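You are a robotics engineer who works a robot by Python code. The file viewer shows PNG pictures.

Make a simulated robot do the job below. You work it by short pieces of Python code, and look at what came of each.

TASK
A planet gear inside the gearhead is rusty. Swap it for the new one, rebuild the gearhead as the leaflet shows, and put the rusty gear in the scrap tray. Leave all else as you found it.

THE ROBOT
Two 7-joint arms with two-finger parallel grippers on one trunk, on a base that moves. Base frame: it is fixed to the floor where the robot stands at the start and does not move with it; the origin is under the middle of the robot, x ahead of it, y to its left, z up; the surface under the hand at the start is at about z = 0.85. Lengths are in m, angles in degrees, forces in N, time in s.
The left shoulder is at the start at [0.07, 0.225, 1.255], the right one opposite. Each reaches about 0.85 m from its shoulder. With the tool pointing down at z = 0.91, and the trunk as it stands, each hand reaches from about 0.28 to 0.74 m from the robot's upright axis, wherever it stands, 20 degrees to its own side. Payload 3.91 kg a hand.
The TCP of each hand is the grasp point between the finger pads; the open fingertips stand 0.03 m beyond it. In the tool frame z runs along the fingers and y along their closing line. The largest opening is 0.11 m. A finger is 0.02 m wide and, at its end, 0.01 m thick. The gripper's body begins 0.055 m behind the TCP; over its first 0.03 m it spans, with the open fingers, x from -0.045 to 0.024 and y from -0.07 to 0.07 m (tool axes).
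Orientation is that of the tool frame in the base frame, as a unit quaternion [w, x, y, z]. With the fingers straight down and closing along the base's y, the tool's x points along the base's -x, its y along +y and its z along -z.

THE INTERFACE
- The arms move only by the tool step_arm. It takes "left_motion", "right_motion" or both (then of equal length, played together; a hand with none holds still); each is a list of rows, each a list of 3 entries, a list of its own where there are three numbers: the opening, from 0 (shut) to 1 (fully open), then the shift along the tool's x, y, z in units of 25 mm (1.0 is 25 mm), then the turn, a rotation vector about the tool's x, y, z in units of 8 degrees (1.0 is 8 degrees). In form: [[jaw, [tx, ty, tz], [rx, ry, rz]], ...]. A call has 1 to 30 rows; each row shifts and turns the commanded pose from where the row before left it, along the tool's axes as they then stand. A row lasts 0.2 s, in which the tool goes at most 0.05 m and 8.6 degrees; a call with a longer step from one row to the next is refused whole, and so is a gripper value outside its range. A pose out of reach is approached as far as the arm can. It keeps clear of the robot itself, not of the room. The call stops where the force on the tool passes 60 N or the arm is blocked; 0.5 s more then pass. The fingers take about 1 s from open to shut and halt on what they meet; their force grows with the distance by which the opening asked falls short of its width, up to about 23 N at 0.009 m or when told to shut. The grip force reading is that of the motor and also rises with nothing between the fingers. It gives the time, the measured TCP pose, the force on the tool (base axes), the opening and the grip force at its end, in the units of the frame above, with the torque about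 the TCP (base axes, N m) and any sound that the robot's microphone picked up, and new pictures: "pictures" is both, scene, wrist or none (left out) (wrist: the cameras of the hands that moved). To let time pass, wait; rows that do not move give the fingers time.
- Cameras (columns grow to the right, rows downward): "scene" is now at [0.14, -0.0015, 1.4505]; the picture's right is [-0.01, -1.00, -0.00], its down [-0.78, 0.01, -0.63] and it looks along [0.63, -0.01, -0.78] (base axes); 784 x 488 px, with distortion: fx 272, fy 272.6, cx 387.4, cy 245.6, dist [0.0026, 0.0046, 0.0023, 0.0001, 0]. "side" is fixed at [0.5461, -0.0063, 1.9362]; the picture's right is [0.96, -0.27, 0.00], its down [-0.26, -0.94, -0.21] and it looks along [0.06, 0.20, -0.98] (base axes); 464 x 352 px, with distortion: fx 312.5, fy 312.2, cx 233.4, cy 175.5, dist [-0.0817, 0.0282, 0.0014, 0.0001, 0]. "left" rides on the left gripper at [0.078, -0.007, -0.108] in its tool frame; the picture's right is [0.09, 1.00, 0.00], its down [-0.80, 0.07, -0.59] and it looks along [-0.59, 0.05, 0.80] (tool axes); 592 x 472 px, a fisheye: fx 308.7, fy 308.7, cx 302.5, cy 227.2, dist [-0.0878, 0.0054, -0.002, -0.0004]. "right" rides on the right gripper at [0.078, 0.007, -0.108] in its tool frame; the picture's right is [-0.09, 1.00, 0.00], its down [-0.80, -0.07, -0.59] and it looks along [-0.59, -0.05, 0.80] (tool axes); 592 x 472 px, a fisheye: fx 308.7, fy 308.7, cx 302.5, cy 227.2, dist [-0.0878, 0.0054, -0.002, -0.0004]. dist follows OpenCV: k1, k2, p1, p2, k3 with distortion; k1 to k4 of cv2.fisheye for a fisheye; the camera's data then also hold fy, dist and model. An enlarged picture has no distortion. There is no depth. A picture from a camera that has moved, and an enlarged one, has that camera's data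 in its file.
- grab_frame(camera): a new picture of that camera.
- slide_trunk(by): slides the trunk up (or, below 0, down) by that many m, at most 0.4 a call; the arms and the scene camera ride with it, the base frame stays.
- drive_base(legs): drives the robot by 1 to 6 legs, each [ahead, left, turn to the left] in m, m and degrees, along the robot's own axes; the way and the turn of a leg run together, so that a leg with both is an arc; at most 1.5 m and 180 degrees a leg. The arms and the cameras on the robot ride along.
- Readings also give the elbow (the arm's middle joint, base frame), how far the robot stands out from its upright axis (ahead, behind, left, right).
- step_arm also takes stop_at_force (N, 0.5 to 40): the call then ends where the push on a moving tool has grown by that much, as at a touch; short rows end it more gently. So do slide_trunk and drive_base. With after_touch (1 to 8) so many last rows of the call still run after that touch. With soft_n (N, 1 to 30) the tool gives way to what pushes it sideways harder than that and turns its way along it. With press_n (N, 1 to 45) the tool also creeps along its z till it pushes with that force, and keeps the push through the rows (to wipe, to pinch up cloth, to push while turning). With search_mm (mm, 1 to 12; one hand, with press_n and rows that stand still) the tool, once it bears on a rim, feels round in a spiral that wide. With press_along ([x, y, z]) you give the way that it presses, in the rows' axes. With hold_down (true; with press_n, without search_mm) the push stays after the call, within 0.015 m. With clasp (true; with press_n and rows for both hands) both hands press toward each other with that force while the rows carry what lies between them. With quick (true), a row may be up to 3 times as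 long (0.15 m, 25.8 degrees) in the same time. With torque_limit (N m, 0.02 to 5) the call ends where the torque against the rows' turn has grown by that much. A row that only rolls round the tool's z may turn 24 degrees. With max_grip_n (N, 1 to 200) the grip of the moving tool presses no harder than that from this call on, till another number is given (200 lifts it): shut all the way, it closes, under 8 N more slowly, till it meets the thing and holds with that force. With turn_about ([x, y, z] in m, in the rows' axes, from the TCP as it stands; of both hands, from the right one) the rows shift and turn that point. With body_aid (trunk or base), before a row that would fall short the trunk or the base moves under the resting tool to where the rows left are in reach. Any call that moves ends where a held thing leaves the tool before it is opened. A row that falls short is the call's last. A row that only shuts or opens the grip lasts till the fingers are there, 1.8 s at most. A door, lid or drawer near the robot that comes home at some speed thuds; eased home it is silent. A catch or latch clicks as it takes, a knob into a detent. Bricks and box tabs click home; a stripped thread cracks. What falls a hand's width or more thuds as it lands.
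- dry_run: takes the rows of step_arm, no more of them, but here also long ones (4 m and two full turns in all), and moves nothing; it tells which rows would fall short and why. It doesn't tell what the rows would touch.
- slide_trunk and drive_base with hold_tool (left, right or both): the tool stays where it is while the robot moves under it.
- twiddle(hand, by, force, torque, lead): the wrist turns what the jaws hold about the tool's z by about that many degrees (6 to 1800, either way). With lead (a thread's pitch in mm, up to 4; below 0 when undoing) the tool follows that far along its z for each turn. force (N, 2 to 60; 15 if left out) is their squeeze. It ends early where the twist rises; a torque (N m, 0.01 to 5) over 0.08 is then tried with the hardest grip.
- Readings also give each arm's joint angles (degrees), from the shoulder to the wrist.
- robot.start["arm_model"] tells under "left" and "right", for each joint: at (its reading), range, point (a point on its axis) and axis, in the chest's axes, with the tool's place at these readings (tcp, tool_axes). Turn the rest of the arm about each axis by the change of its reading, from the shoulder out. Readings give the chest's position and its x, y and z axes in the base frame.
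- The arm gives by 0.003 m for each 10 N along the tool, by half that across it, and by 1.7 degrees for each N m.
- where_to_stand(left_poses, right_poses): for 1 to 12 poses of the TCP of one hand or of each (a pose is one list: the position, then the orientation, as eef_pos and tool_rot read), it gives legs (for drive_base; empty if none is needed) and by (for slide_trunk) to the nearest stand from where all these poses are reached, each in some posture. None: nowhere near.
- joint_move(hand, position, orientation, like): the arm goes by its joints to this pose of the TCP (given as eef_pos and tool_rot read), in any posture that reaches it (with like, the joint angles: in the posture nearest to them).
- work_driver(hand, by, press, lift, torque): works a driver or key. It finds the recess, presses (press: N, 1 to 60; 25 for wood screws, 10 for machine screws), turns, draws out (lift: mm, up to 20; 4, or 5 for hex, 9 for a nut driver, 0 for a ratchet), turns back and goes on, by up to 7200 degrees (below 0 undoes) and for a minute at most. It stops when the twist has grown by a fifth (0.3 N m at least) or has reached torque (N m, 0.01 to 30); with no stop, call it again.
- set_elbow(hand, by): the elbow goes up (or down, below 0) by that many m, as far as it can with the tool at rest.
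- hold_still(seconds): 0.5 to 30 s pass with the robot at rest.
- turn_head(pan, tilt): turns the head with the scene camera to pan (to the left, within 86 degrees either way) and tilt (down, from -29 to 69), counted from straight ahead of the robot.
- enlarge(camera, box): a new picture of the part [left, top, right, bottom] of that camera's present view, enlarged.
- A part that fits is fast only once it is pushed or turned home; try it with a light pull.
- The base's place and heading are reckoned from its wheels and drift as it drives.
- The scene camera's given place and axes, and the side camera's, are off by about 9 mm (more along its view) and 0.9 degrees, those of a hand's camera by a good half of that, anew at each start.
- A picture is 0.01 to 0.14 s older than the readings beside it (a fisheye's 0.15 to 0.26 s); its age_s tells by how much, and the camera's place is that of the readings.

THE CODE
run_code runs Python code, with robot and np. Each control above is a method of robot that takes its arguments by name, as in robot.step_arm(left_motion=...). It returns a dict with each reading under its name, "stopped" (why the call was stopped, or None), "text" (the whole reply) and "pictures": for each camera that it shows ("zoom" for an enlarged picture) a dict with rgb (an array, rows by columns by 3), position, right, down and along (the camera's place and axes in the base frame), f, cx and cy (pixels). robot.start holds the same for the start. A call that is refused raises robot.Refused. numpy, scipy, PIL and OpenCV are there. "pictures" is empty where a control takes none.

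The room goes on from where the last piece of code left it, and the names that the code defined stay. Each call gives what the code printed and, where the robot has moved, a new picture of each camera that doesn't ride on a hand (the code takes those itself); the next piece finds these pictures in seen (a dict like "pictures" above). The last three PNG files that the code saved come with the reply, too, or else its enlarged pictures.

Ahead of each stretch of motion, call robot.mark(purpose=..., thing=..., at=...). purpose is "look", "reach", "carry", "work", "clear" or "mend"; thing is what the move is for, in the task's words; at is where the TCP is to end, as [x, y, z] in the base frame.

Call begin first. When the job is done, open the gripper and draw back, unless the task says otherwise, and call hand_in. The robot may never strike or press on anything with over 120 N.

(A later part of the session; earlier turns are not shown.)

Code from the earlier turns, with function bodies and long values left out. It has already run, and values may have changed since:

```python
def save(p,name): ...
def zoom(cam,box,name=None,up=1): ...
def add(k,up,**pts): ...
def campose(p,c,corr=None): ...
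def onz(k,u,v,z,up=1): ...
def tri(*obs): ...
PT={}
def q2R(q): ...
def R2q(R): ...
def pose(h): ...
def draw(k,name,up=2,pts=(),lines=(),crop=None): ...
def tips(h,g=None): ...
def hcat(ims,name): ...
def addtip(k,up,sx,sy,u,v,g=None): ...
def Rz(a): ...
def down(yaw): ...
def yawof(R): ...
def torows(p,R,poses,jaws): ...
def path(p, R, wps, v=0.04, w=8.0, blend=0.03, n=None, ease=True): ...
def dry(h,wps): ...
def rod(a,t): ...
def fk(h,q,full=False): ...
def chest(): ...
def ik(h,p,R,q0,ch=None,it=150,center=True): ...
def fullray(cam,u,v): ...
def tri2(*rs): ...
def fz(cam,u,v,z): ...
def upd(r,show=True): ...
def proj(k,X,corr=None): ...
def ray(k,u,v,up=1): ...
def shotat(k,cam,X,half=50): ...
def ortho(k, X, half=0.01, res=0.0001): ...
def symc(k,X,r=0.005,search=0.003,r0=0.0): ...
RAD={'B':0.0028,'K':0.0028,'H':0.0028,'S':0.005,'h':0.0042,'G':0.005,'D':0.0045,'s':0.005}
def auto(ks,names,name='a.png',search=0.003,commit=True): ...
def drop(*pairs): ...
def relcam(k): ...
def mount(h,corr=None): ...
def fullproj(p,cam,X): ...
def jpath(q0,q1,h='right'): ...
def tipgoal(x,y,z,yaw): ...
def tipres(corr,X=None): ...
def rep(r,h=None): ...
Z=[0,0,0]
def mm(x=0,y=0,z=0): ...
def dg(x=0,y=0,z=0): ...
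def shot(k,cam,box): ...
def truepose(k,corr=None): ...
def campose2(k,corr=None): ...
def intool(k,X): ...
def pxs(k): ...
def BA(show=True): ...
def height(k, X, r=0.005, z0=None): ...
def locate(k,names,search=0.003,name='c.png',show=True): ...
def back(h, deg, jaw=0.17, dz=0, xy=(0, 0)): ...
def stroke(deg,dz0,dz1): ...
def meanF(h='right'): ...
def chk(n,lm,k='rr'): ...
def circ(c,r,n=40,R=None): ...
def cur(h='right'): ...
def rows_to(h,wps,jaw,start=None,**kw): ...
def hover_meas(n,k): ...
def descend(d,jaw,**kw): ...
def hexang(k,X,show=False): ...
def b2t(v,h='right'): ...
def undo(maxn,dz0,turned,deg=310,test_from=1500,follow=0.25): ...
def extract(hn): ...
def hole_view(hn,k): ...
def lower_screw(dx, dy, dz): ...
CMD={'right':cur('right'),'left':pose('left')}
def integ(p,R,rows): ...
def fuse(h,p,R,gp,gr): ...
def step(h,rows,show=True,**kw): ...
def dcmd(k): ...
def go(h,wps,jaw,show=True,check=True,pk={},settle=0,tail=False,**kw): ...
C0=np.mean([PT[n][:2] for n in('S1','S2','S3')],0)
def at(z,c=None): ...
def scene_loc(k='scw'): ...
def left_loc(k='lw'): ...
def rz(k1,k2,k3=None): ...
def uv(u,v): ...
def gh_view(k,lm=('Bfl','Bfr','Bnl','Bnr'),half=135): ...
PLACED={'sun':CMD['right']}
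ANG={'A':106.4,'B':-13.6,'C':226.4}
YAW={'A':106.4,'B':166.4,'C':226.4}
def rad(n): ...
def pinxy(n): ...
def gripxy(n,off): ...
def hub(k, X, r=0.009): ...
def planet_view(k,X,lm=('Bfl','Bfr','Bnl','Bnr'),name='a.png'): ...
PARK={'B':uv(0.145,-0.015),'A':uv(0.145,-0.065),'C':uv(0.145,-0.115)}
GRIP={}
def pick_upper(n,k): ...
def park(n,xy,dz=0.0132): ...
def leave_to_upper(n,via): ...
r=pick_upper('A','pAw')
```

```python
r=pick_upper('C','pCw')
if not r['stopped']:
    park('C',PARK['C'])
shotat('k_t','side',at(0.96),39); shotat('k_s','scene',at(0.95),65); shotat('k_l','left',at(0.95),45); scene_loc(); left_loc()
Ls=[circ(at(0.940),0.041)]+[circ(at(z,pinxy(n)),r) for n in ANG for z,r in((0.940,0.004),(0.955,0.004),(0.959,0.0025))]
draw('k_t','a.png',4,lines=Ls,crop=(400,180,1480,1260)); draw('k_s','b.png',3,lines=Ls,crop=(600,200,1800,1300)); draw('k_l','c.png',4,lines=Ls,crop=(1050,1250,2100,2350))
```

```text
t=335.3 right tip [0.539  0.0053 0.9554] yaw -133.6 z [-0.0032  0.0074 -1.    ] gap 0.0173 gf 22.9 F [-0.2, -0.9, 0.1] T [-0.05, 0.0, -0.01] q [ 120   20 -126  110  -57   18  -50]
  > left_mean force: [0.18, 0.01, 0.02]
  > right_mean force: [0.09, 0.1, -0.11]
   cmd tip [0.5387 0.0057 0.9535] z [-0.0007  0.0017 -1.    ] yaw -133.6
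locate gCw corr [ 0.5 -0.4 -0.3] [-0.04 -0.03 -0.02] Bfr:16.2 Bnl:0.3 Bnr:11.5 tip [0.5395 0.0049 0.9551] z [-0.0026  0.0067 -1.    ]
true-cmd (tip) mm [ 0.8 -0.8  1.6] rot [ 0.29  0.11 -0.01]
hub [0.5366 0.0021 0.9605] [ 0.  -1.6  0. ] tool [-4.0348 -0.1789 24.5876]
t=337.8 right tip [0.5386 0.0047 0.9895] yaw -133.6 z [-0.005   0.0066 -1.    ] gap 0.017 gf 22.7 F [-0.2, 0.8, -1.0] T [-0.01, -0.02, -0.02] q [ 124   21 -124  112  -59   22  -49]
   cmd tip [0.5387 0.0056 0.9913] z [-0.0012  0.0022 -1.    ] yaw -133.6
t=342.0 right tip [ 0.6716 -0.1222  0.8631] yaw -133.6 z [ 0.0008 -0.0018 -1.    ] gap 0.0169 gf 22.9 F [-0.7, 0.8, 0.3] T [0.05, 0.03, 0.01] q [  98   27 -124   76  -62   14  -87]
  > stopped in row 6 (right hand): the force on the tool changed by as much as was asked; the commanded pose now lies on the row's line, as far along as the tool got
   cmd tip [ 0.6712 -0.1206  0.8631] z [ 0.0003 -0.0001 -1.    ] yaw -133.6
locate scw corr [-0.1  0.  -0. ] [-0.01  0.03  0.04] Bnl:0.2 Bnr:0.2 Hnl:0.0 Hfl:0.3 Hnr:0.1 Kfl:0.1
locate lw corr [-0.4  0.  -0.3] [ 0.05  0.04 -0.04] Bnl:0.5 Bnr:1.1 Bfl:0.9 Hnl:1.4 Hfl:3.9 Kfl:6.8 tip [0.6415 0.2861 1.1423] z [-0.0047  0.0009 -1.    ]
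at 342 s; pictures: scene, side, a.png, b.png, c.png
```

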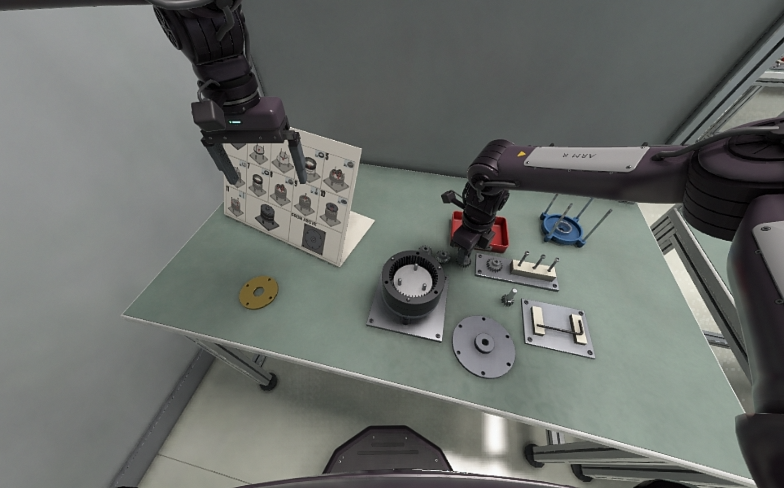

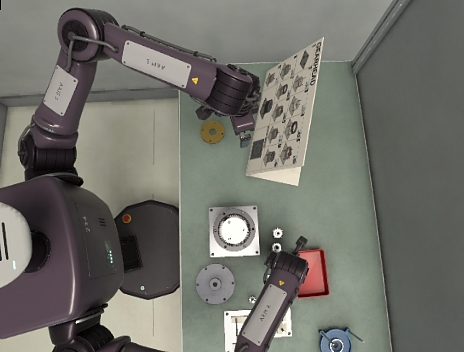

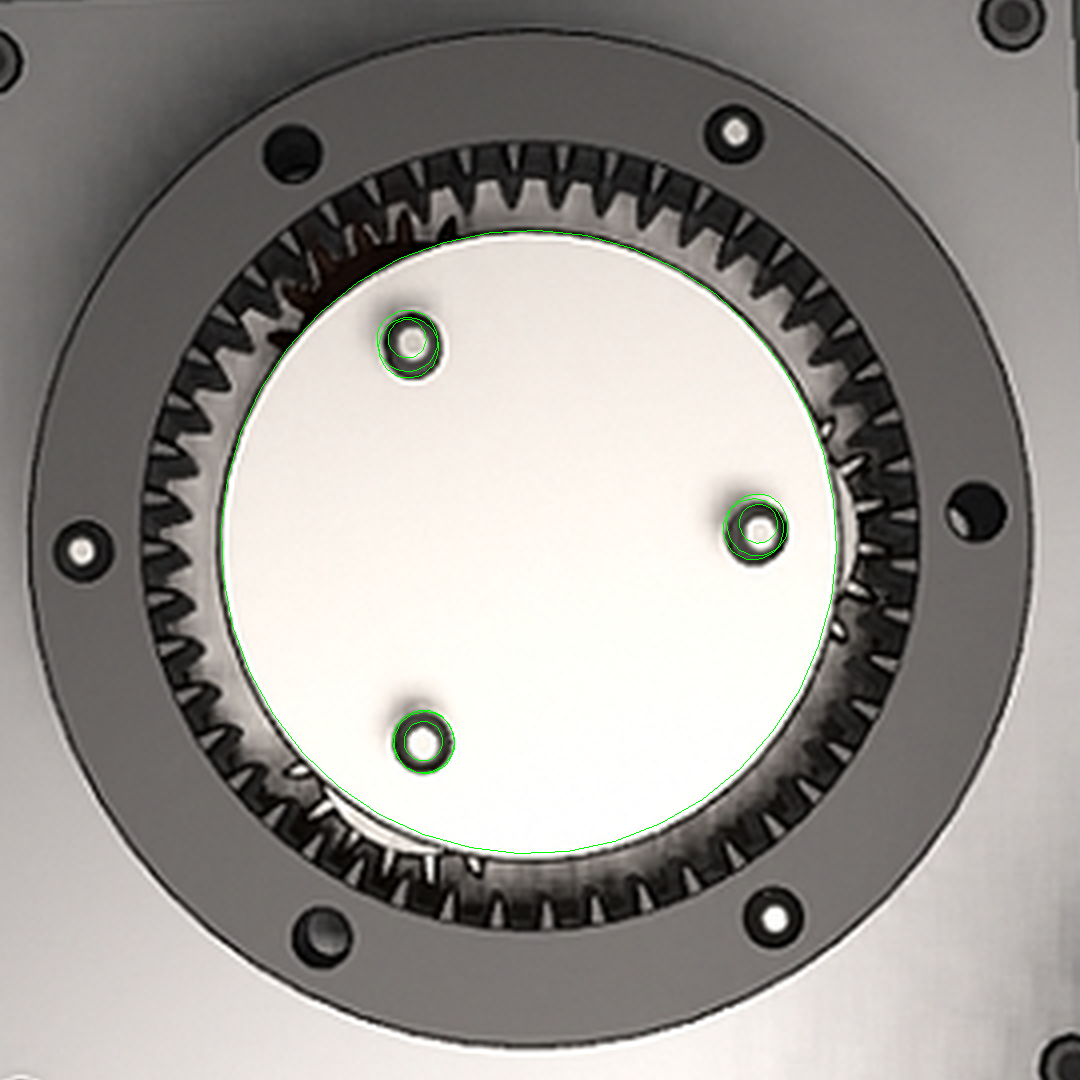

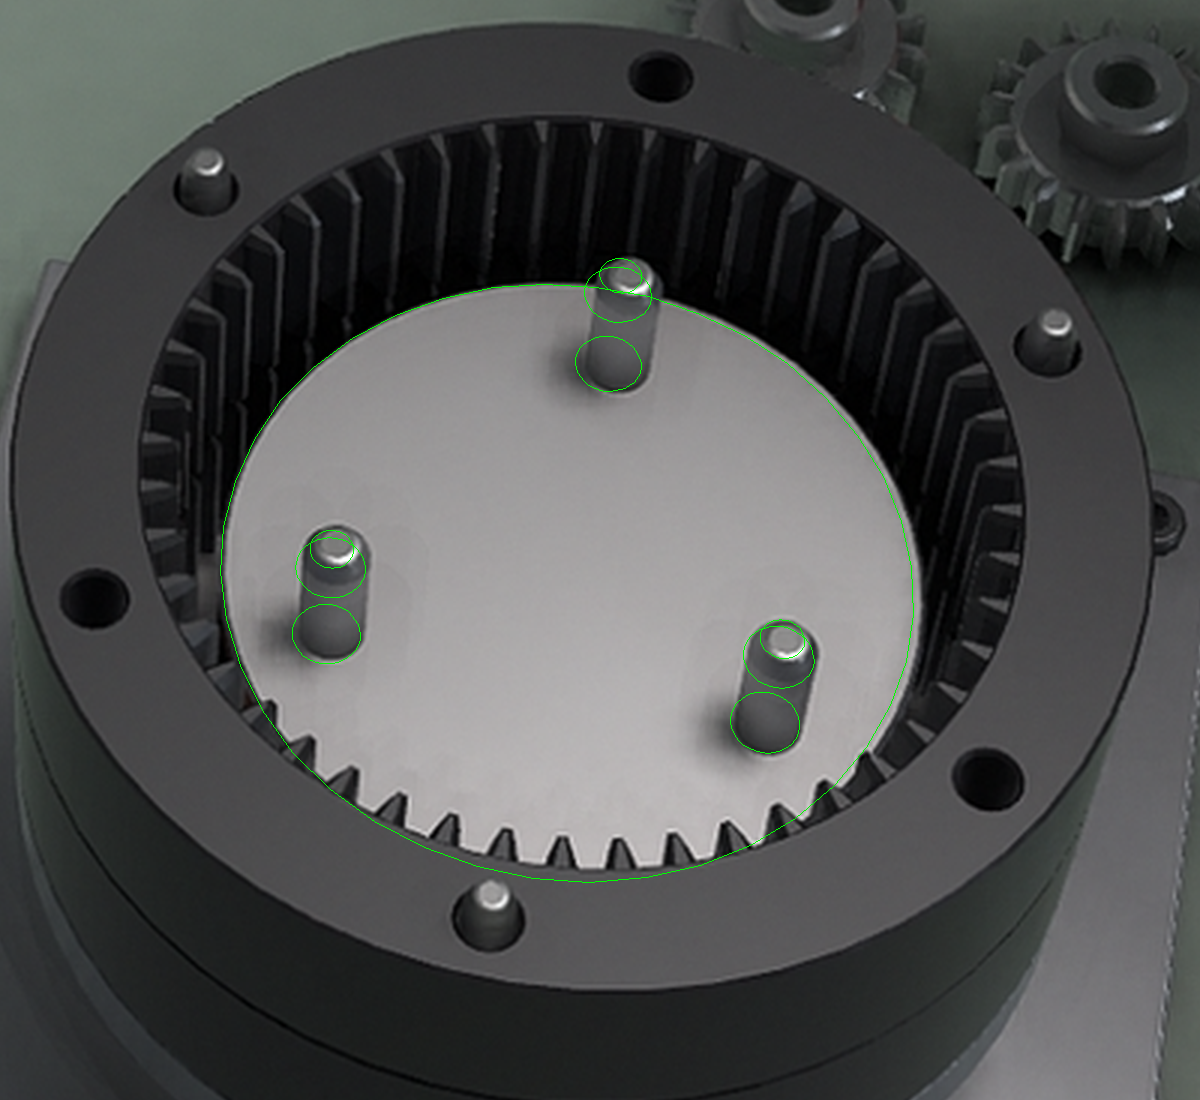

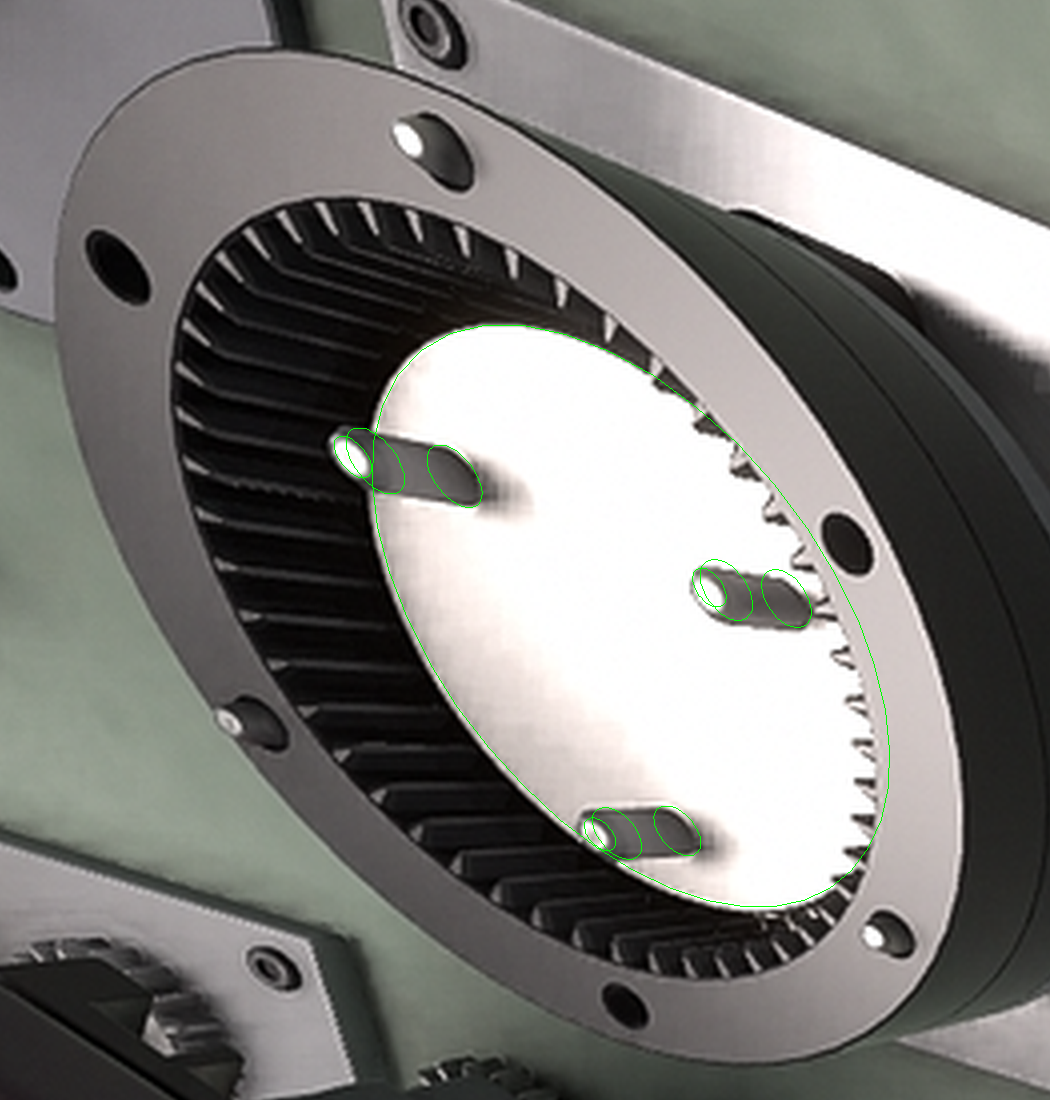

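```python
for i in '123':
    PT['R'+i]=at(0.962,PT['S'+i]); a=np.radians({'1':166.4,'2':46.4,'3':-73.6}[i]); PT['T'+i]=at(0.967,C0+0.05825*np.array([np.cos(a),np.sin(a)]))
RAD['R']=0.0042; RAD['T']=0.002
LM=['R1','R2','R3','T1','T2','T3']
auto(['k_t','k_s','u1','pBw','gAw','pCw'],LM,commit=False,search=0.002)
draw('pCw','b.png',1.5); draw('gAw','c.png',1.5)
```

```text
at 342 s; pictures: a.png, b.png, c.png
```

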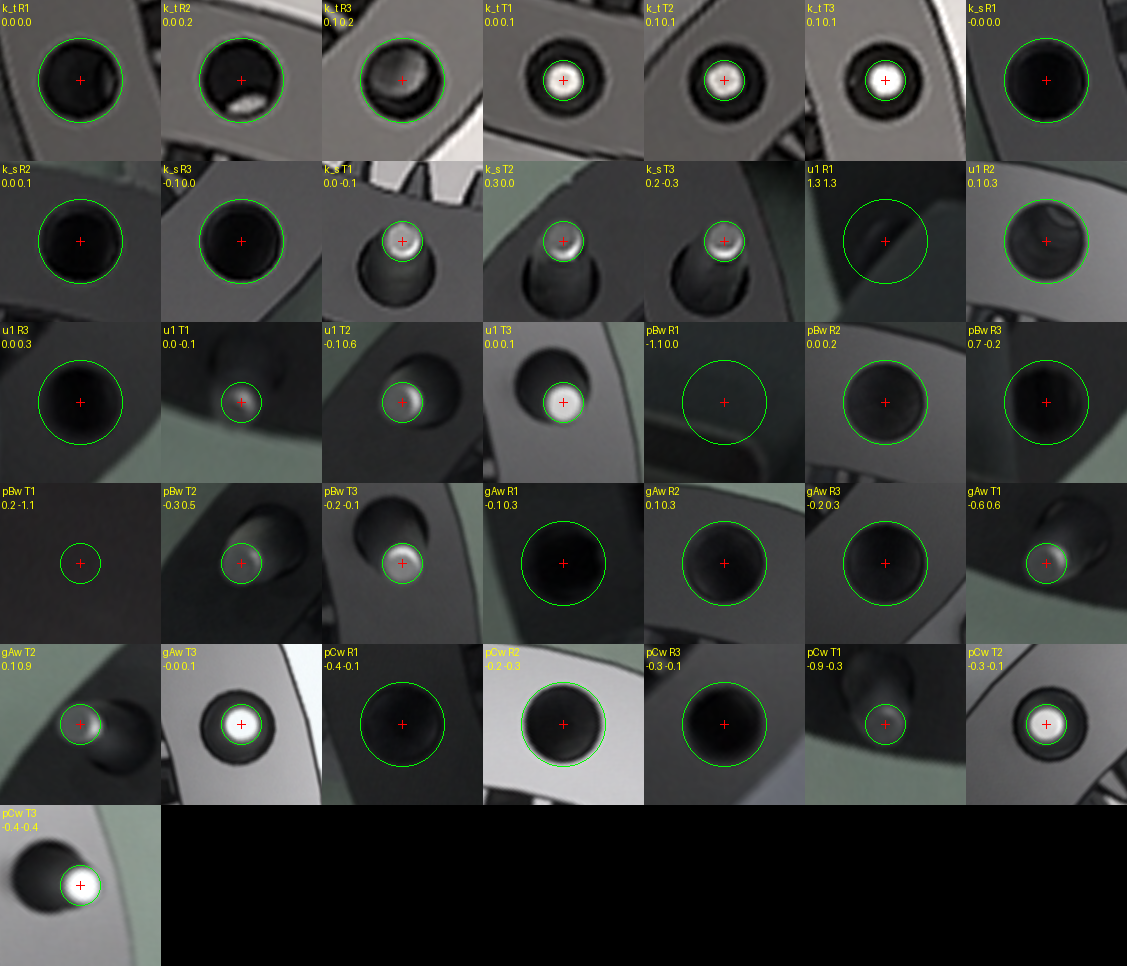

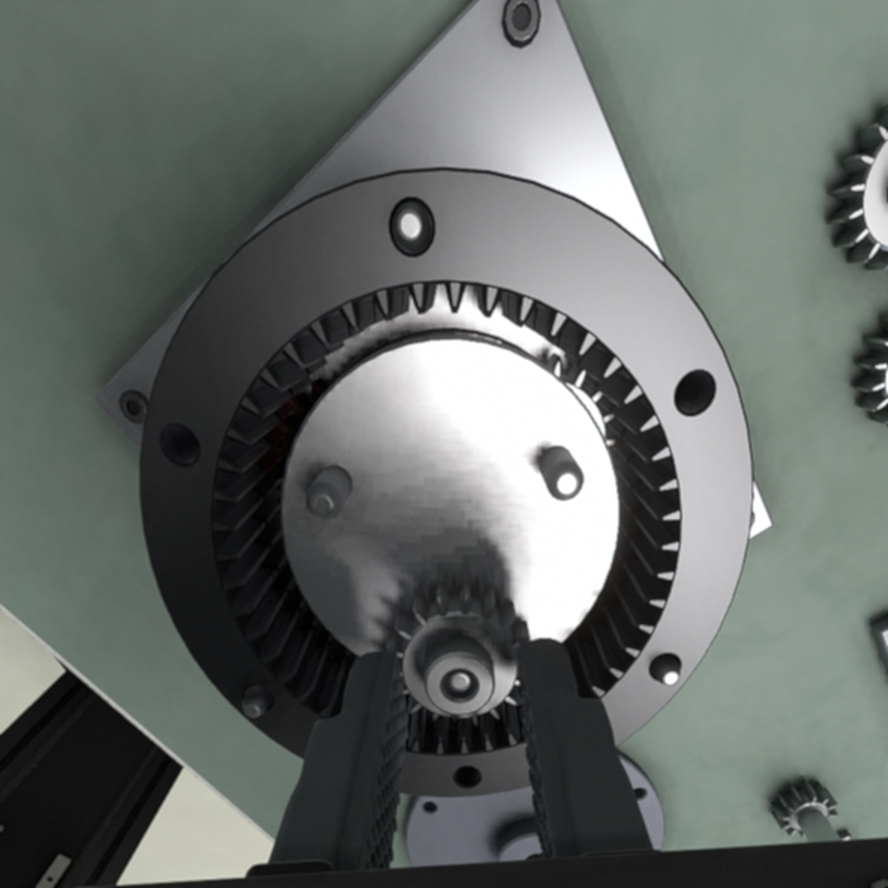

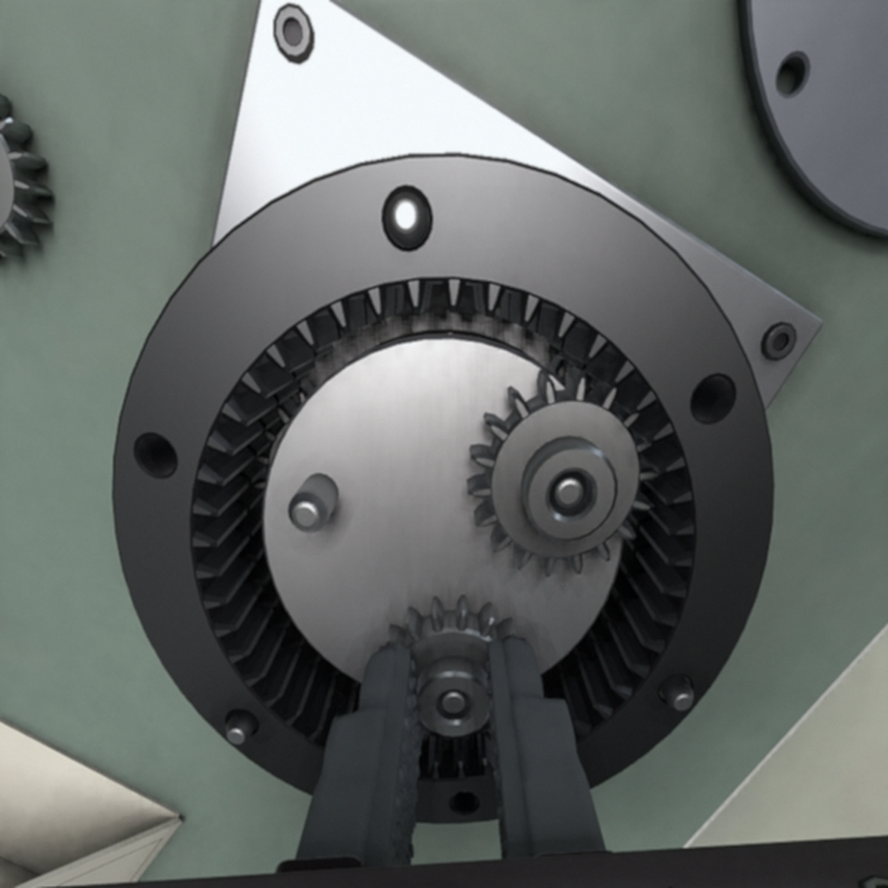

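```python
def gh_view(k,lm=None,half=135):
    shotat(k,'right',at(0.93),half); o,_=campose2(k)
    Tn=min(['T1','T2','T3'],key=lambda n:np.linalg.norm(PT[n]-o)); Bn=sorted(['Bfl','Bfr','Bnl','Bnr'],key=lambda n:np.linalg.norm(PT[n]-o))[:2]
    locate(k,['R1','R2','R3',Tn]+Bn,search=0.0035,name=None); dcmd(k)
def release(jaw,what,dz=0.4):
    p,R=CMD['right']; robot.mark(purpose='clear',thing=what,at=[p[0],p[1],p[2]+0.05])
    step('right',[[0,mm(z=dz),Z],[jaw,Z,Z]],show=False)
release(0.25,'upper planet gear on the bench')
g=pinxy('C'); robot.mark(purpose='reach',thing='planet carrier of the upper stage',at=[g[0],g[1],0.970])
p,R=CMD['right']
r=go('right',[(p+[0,0,0.04],None),tipgoal(p[0],p[1],1.0,226.4),tipgoal(g[0],g[1],1.005,226.4),tipgoal(g[0],g[1],0.964,226.4)],([0,0.3,0.7,1],[0.25,0.25,0.135,0.135]),pk=dict(v=0.035),tail=True,settle=2)
gh_view('k1w')
def pins(k,guess,name=None,z=0.959):
    out={n:symc(k,np.r_[x[:2],z if len(x)==2 else x[2]],0.0028,0.003) for n,x in guess.items()}
    if name: draw(k,name,2,lines=[circ(X,0.0025) for X in out.values()])
    return out
PN=pins('k1w',{n:pinxy(n) for n in ANG},'a.png')
for n,X in PN.items(): print(n,X,(X[:2]-pinxy(n))*1000,intool('k1w',X)*1000)
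```

```text
t=346.6 right tip [0.5373 0.0048 0.9645] yaw -133.6 z [-0.0003 -0.0045 -1.    ] gap 0.0152 gf 0.0 F [-0.9, -0.7, -0.2] T [-0.03, 0.0, 0.02] q [ 113   24 -116  110  -68   14  -53]
  > left_mean force: [0.32, 0.12, 0.02]
  > right_mean force: [0.21, -0.12, -0.42]
   cmd tip [0.5367 0.0037 0.964 ] z [-0.     -0.0005 -1.    ] yaw -133.6
locate k1w corr [-0.5 -1.3 -0.7] [-0.03  0.02 -0.01] R1:0.4 R2:0.7 R3:0.5 T2:0.1 Bnl:0.2 tip [0.5368 0.0034 0.9638] z [-0.0006 -0.0049 -1.    ]
true-cmd (tip) mm [ 0.1 -0.3 -0.2] rot [-0.25  0.03 -0.  ]
A [0.5493 0.0535 0.959 ] [ 0.5 -0.7] [ 44.908  -25.4537  34.5441]
B [0.5863 0.0171 0.959 ] [-0.2  -1.25] [44.0287 26.38   34.7009]
C [0.5356 0.0028 0.959 ] [-1.  -0.9] [-1.2701 -0.4204 34.8021]
at 347 s; pictures: scene, side, a.png
```

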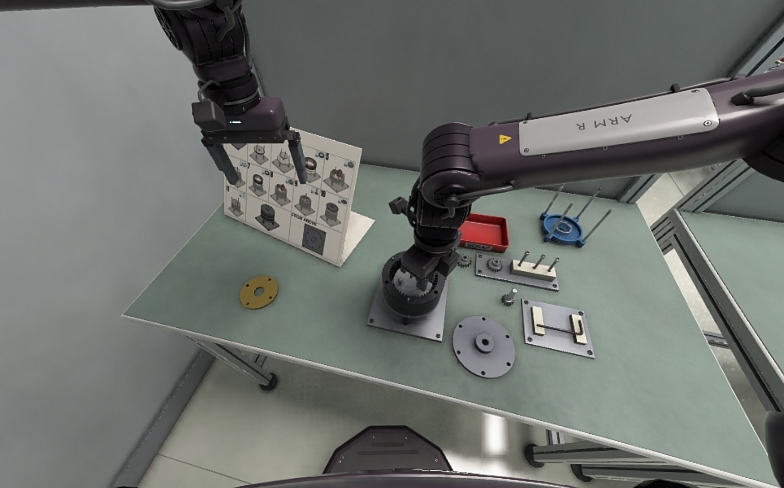

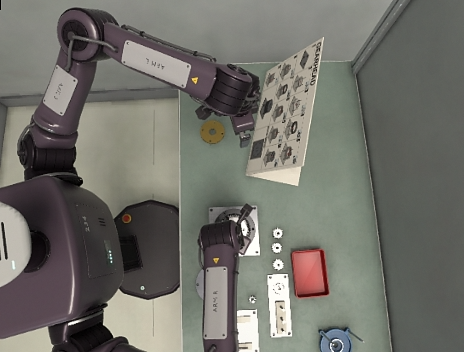

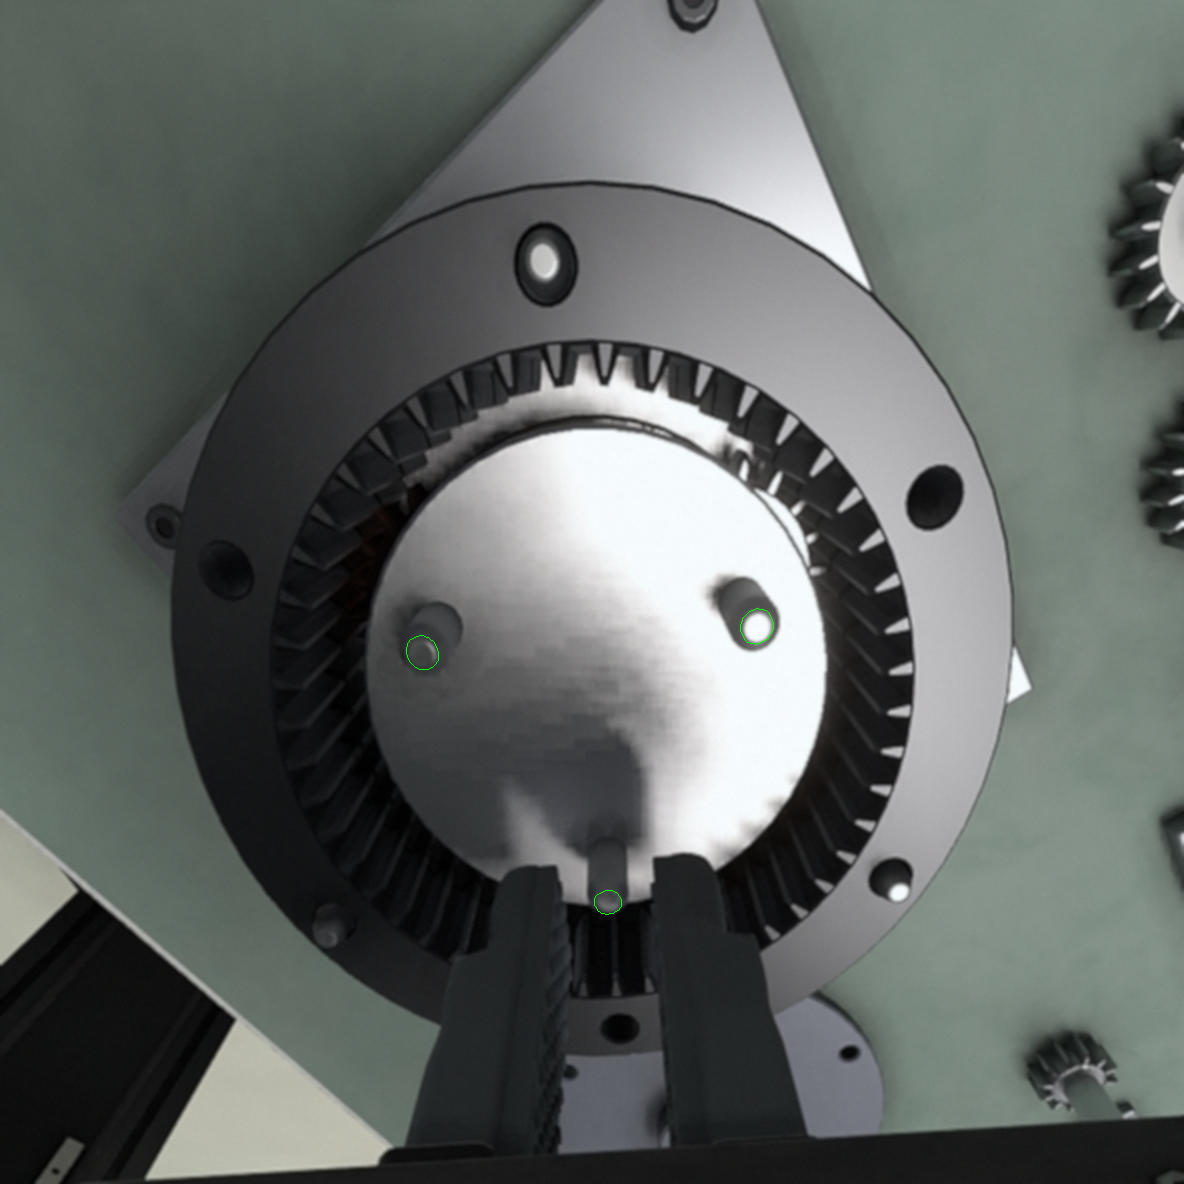

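```python
fuse('right',*truepose('k1w'),0.5,0.3)
r=step('right',[[0.135,mm(-0.4,-0.3,3),Z],[0.135,mm(-0.3,-0.1,4),Z]]+[[0.135,mm(z=4.3),Z]]*3+[[0.135,mm(z=1.2),Z]]*7,stop_at_force=3)
r=step('right',[[0.135,mm(z=0.5),Z],[0,Z,Z],[0,Z,Z],[0,Z,Z]])
gh_view('k2w'); PN2=pins('k2w',PN,'a.png')
for n,X in PN2.items(): print(n,X,(X[:2]-pinxy(n))*1000,intool('k2w',X)*1000)
shotat('k2z','right',PN2['C'],45); draw('k2z','b.png',1.3)
```

```text
t=348.9 right tip [0.5356 0.0036 0.9423] yaw -133.5 z [ 0.0016 -0.0037 -1.    ] gap 0.0153 gf 0.4 F [-0.6, 1.3, 1.7] T [0.03, 0.0, -0.02] q [ 111   23 -118  110  -65   12  -53]
  > stopped in row 9 (right hand): the force on the tool changed by as much as was asked; the commanded pose now lies on the row's line, as far along as the tool got
   cmd tip [0.5359 0.0033 0.9423] z [-0.0002 -0.0019 -1.    ] yaw -133.6
t=350.2 right tip [0.5358 0.0038 0.9425] yaw -133.6 z [-0.0003 -0.0045 -1.    ] gap 0.0075 gf 23.2 F [-0.3, -0.5, 2.7] T [0.02, -0.04, -0.01] q [ 111   23 -118  109  -65   12  -53]
  > left_mean force: [-0.2, 0.07, -0.09]
  > right_mean force: [-0.06, -0.3, 2.53]
   cmd tip [0.5359 0.0033 0.9418] z [-0.0002 -0.0019 -1.    ] yaw -133.6
locate k2w corr [-0.5 -0.2 -1.2] [-0.02  0.04 -0.01] R1:0.2 R2:0.8 R3:3.5 T2:0.4 Bnl:15.0 tip [0.5353 0.0035 0.9413] z [-0.0009 -0.0048 -1.    ]
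true-cmd (tip) mm [-0.7  0.2 -0.5] rot [-0.17  0.04 -0.  ]
A [0.5495 0.0541 0.959 ] [ 0.7 -0.1] [ 46.3321 -24.4869  11.999 ]
B [0.5859 0.0171 0.959 ] [-0.6  -1.25] [44.6045 27.3261 12.1411]
C [0.5344 0.0025 0.959 ] [-2.2  -1.15] [-1.427   0.1189 12.2584]
at 350 s; pictures: scene, side, a.png, b.png
```

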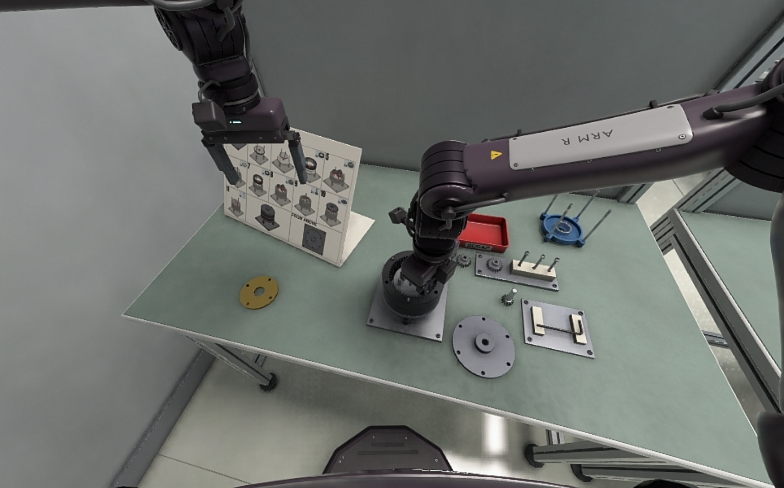

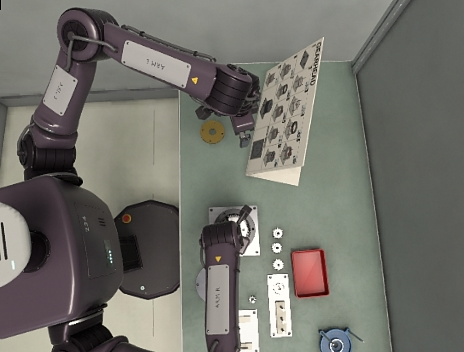

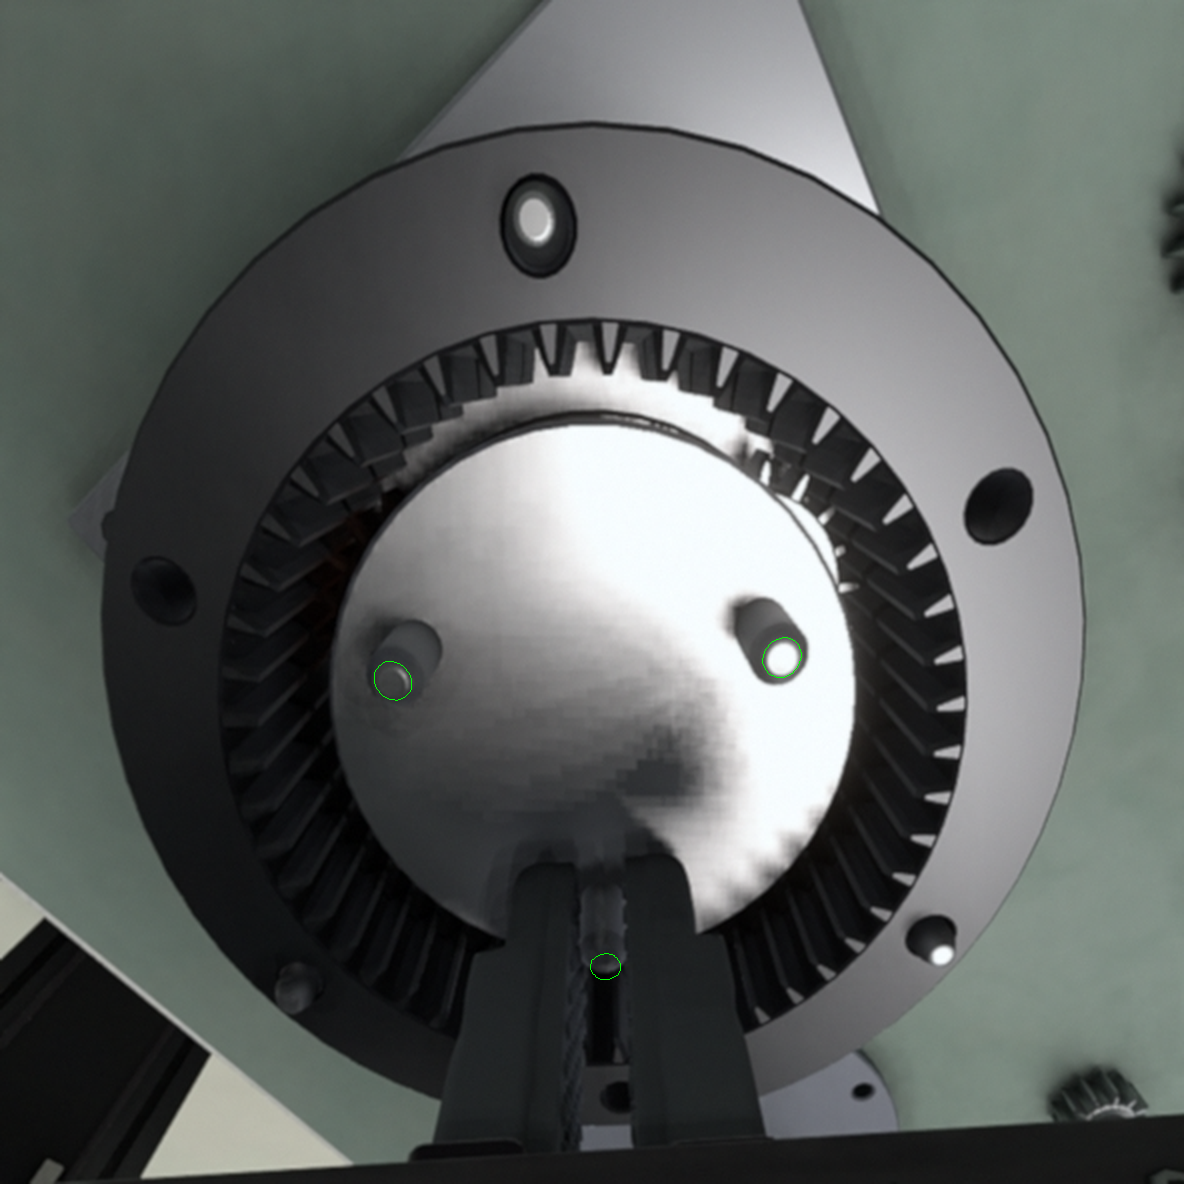

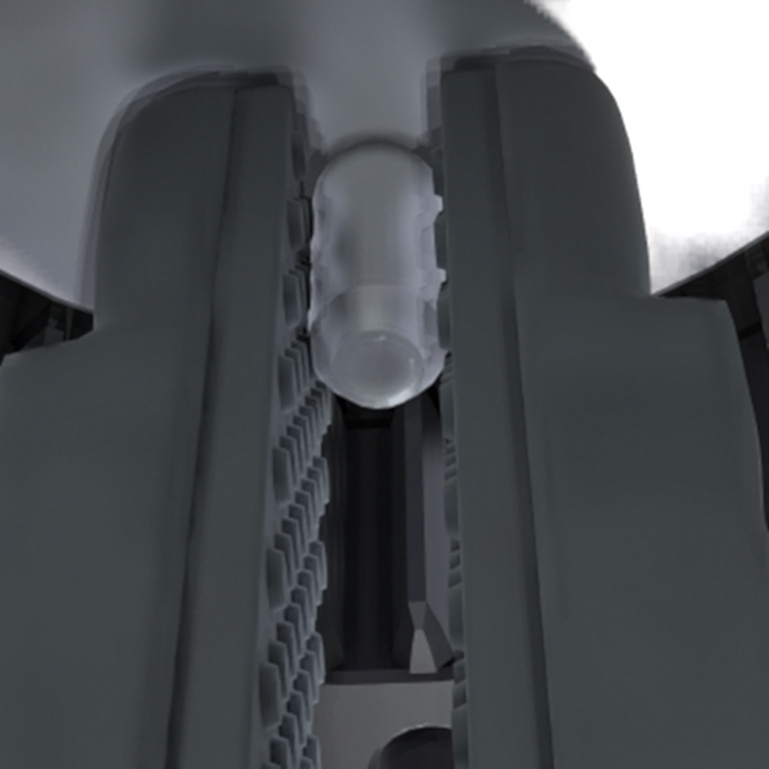

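```python
CARP=uv(0.053,-0.14); gp=CARP+0.03*rad('C')
robot.mark(purpose='carry',thing='planet carrier of the upper stage',at=[gp[0],gp[1],0.908])
REF={n:intool('k2w',X) for n,X in PN2.items()}; REF['C']=np.array([-0.0002,0.0001,0.0122]); GRIP['car']=truepose('k2w')
r=step('right',[[0,mm(z=-a),Z] for a in(1,1.5,2,2,1.5,1)]+[[0,Z,Z]]*3,stop_at_force=12)
def carrier_look(k):
    gh_view(k+'w'); p,R=truepose(k+'w'); g={n:p+R@REF[n] for n in 'AB'}
    shotat(k+'l','left',p+R@[0.03,0,0.02],45); shotat(k+'s','scene',p+R@[0.03,0,0.02],65); scene_loc(); left_loc()
    Ls=[circ(p+R@REF[n],0.0025,R=R) for n in 'ABC']+[circ(p+R@(sum(REF.values())/3+[0,0,z]),0.0412,R=R) for z in(0.019,0.025)]
    draw(k+'w','a.png',2,lines=Ls); draw(k+'l','b.png',2.5,lines=Ls); draw(k+'s','c.png',2,lines=Ls)
    for n,X in pins(k+'w',g).items(): print(n,(intool(k+'w',X)-REF[n])*1000)
carrier_look('k3')
```

```text
t=352.2 right tip [0.5347 0.0042 0.95  ] yaw -133.5 z [ 0.0018  0.0008 -1.    ] gap 0.0075 gf 23.0 F [-0.5, -1.0, -3.1] T [-0.07, 0.07, 0.0] q [ 112   24 -118  110  -66   12  -52]
  > left_mean force: [-0.11, 0.12, 0.07]
  > right_mean force: [-0.11, 0.14, -3.48]
   cmd tip [0.536  0.0033 0.9508] z [-0.0002 -0.0019 -1.    ] yaw -133.6
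locate k3w corr [ 0.4 -0.4  0.6] [-0.12 -0.01 -0.03] R1:0.9 R2:0.5 R3:4.2 T2:0.5 Bnl:1.0 tip [0.535  0.0038 0.9506] z [ 0.002  -0.0013 -1.    ]
true-cmd (tip) mm [-0.9  0.4 -0.2] rot [ 0.03 -0.12  0.09]
locate scw corr [-0.2  0.  -0. ] [-0.01  0.04  0.03] Bnl:0.4 Bnr:0.1 Hnl:0.1 Hfl:0.3 Hnr:0.0 Kfl:0.1
locate lw corr [-0.8 -0.4 -0.3] [ 0.02  0.1  -0.07] Bnl:0.7 Bnr:0.8 Bfl:0.8 Hnl:0.4 Hfl:0.4 Kfl:7.5 tip [0.6419 0.2868 1.1426] z [-0.0058  0.0003 -1.    ]
A [0.0326 0.1069 0.0003]
B [ 0.  0. -0.]
at 352 s; pictures: scene, side, a.png, b.png, c.png
```

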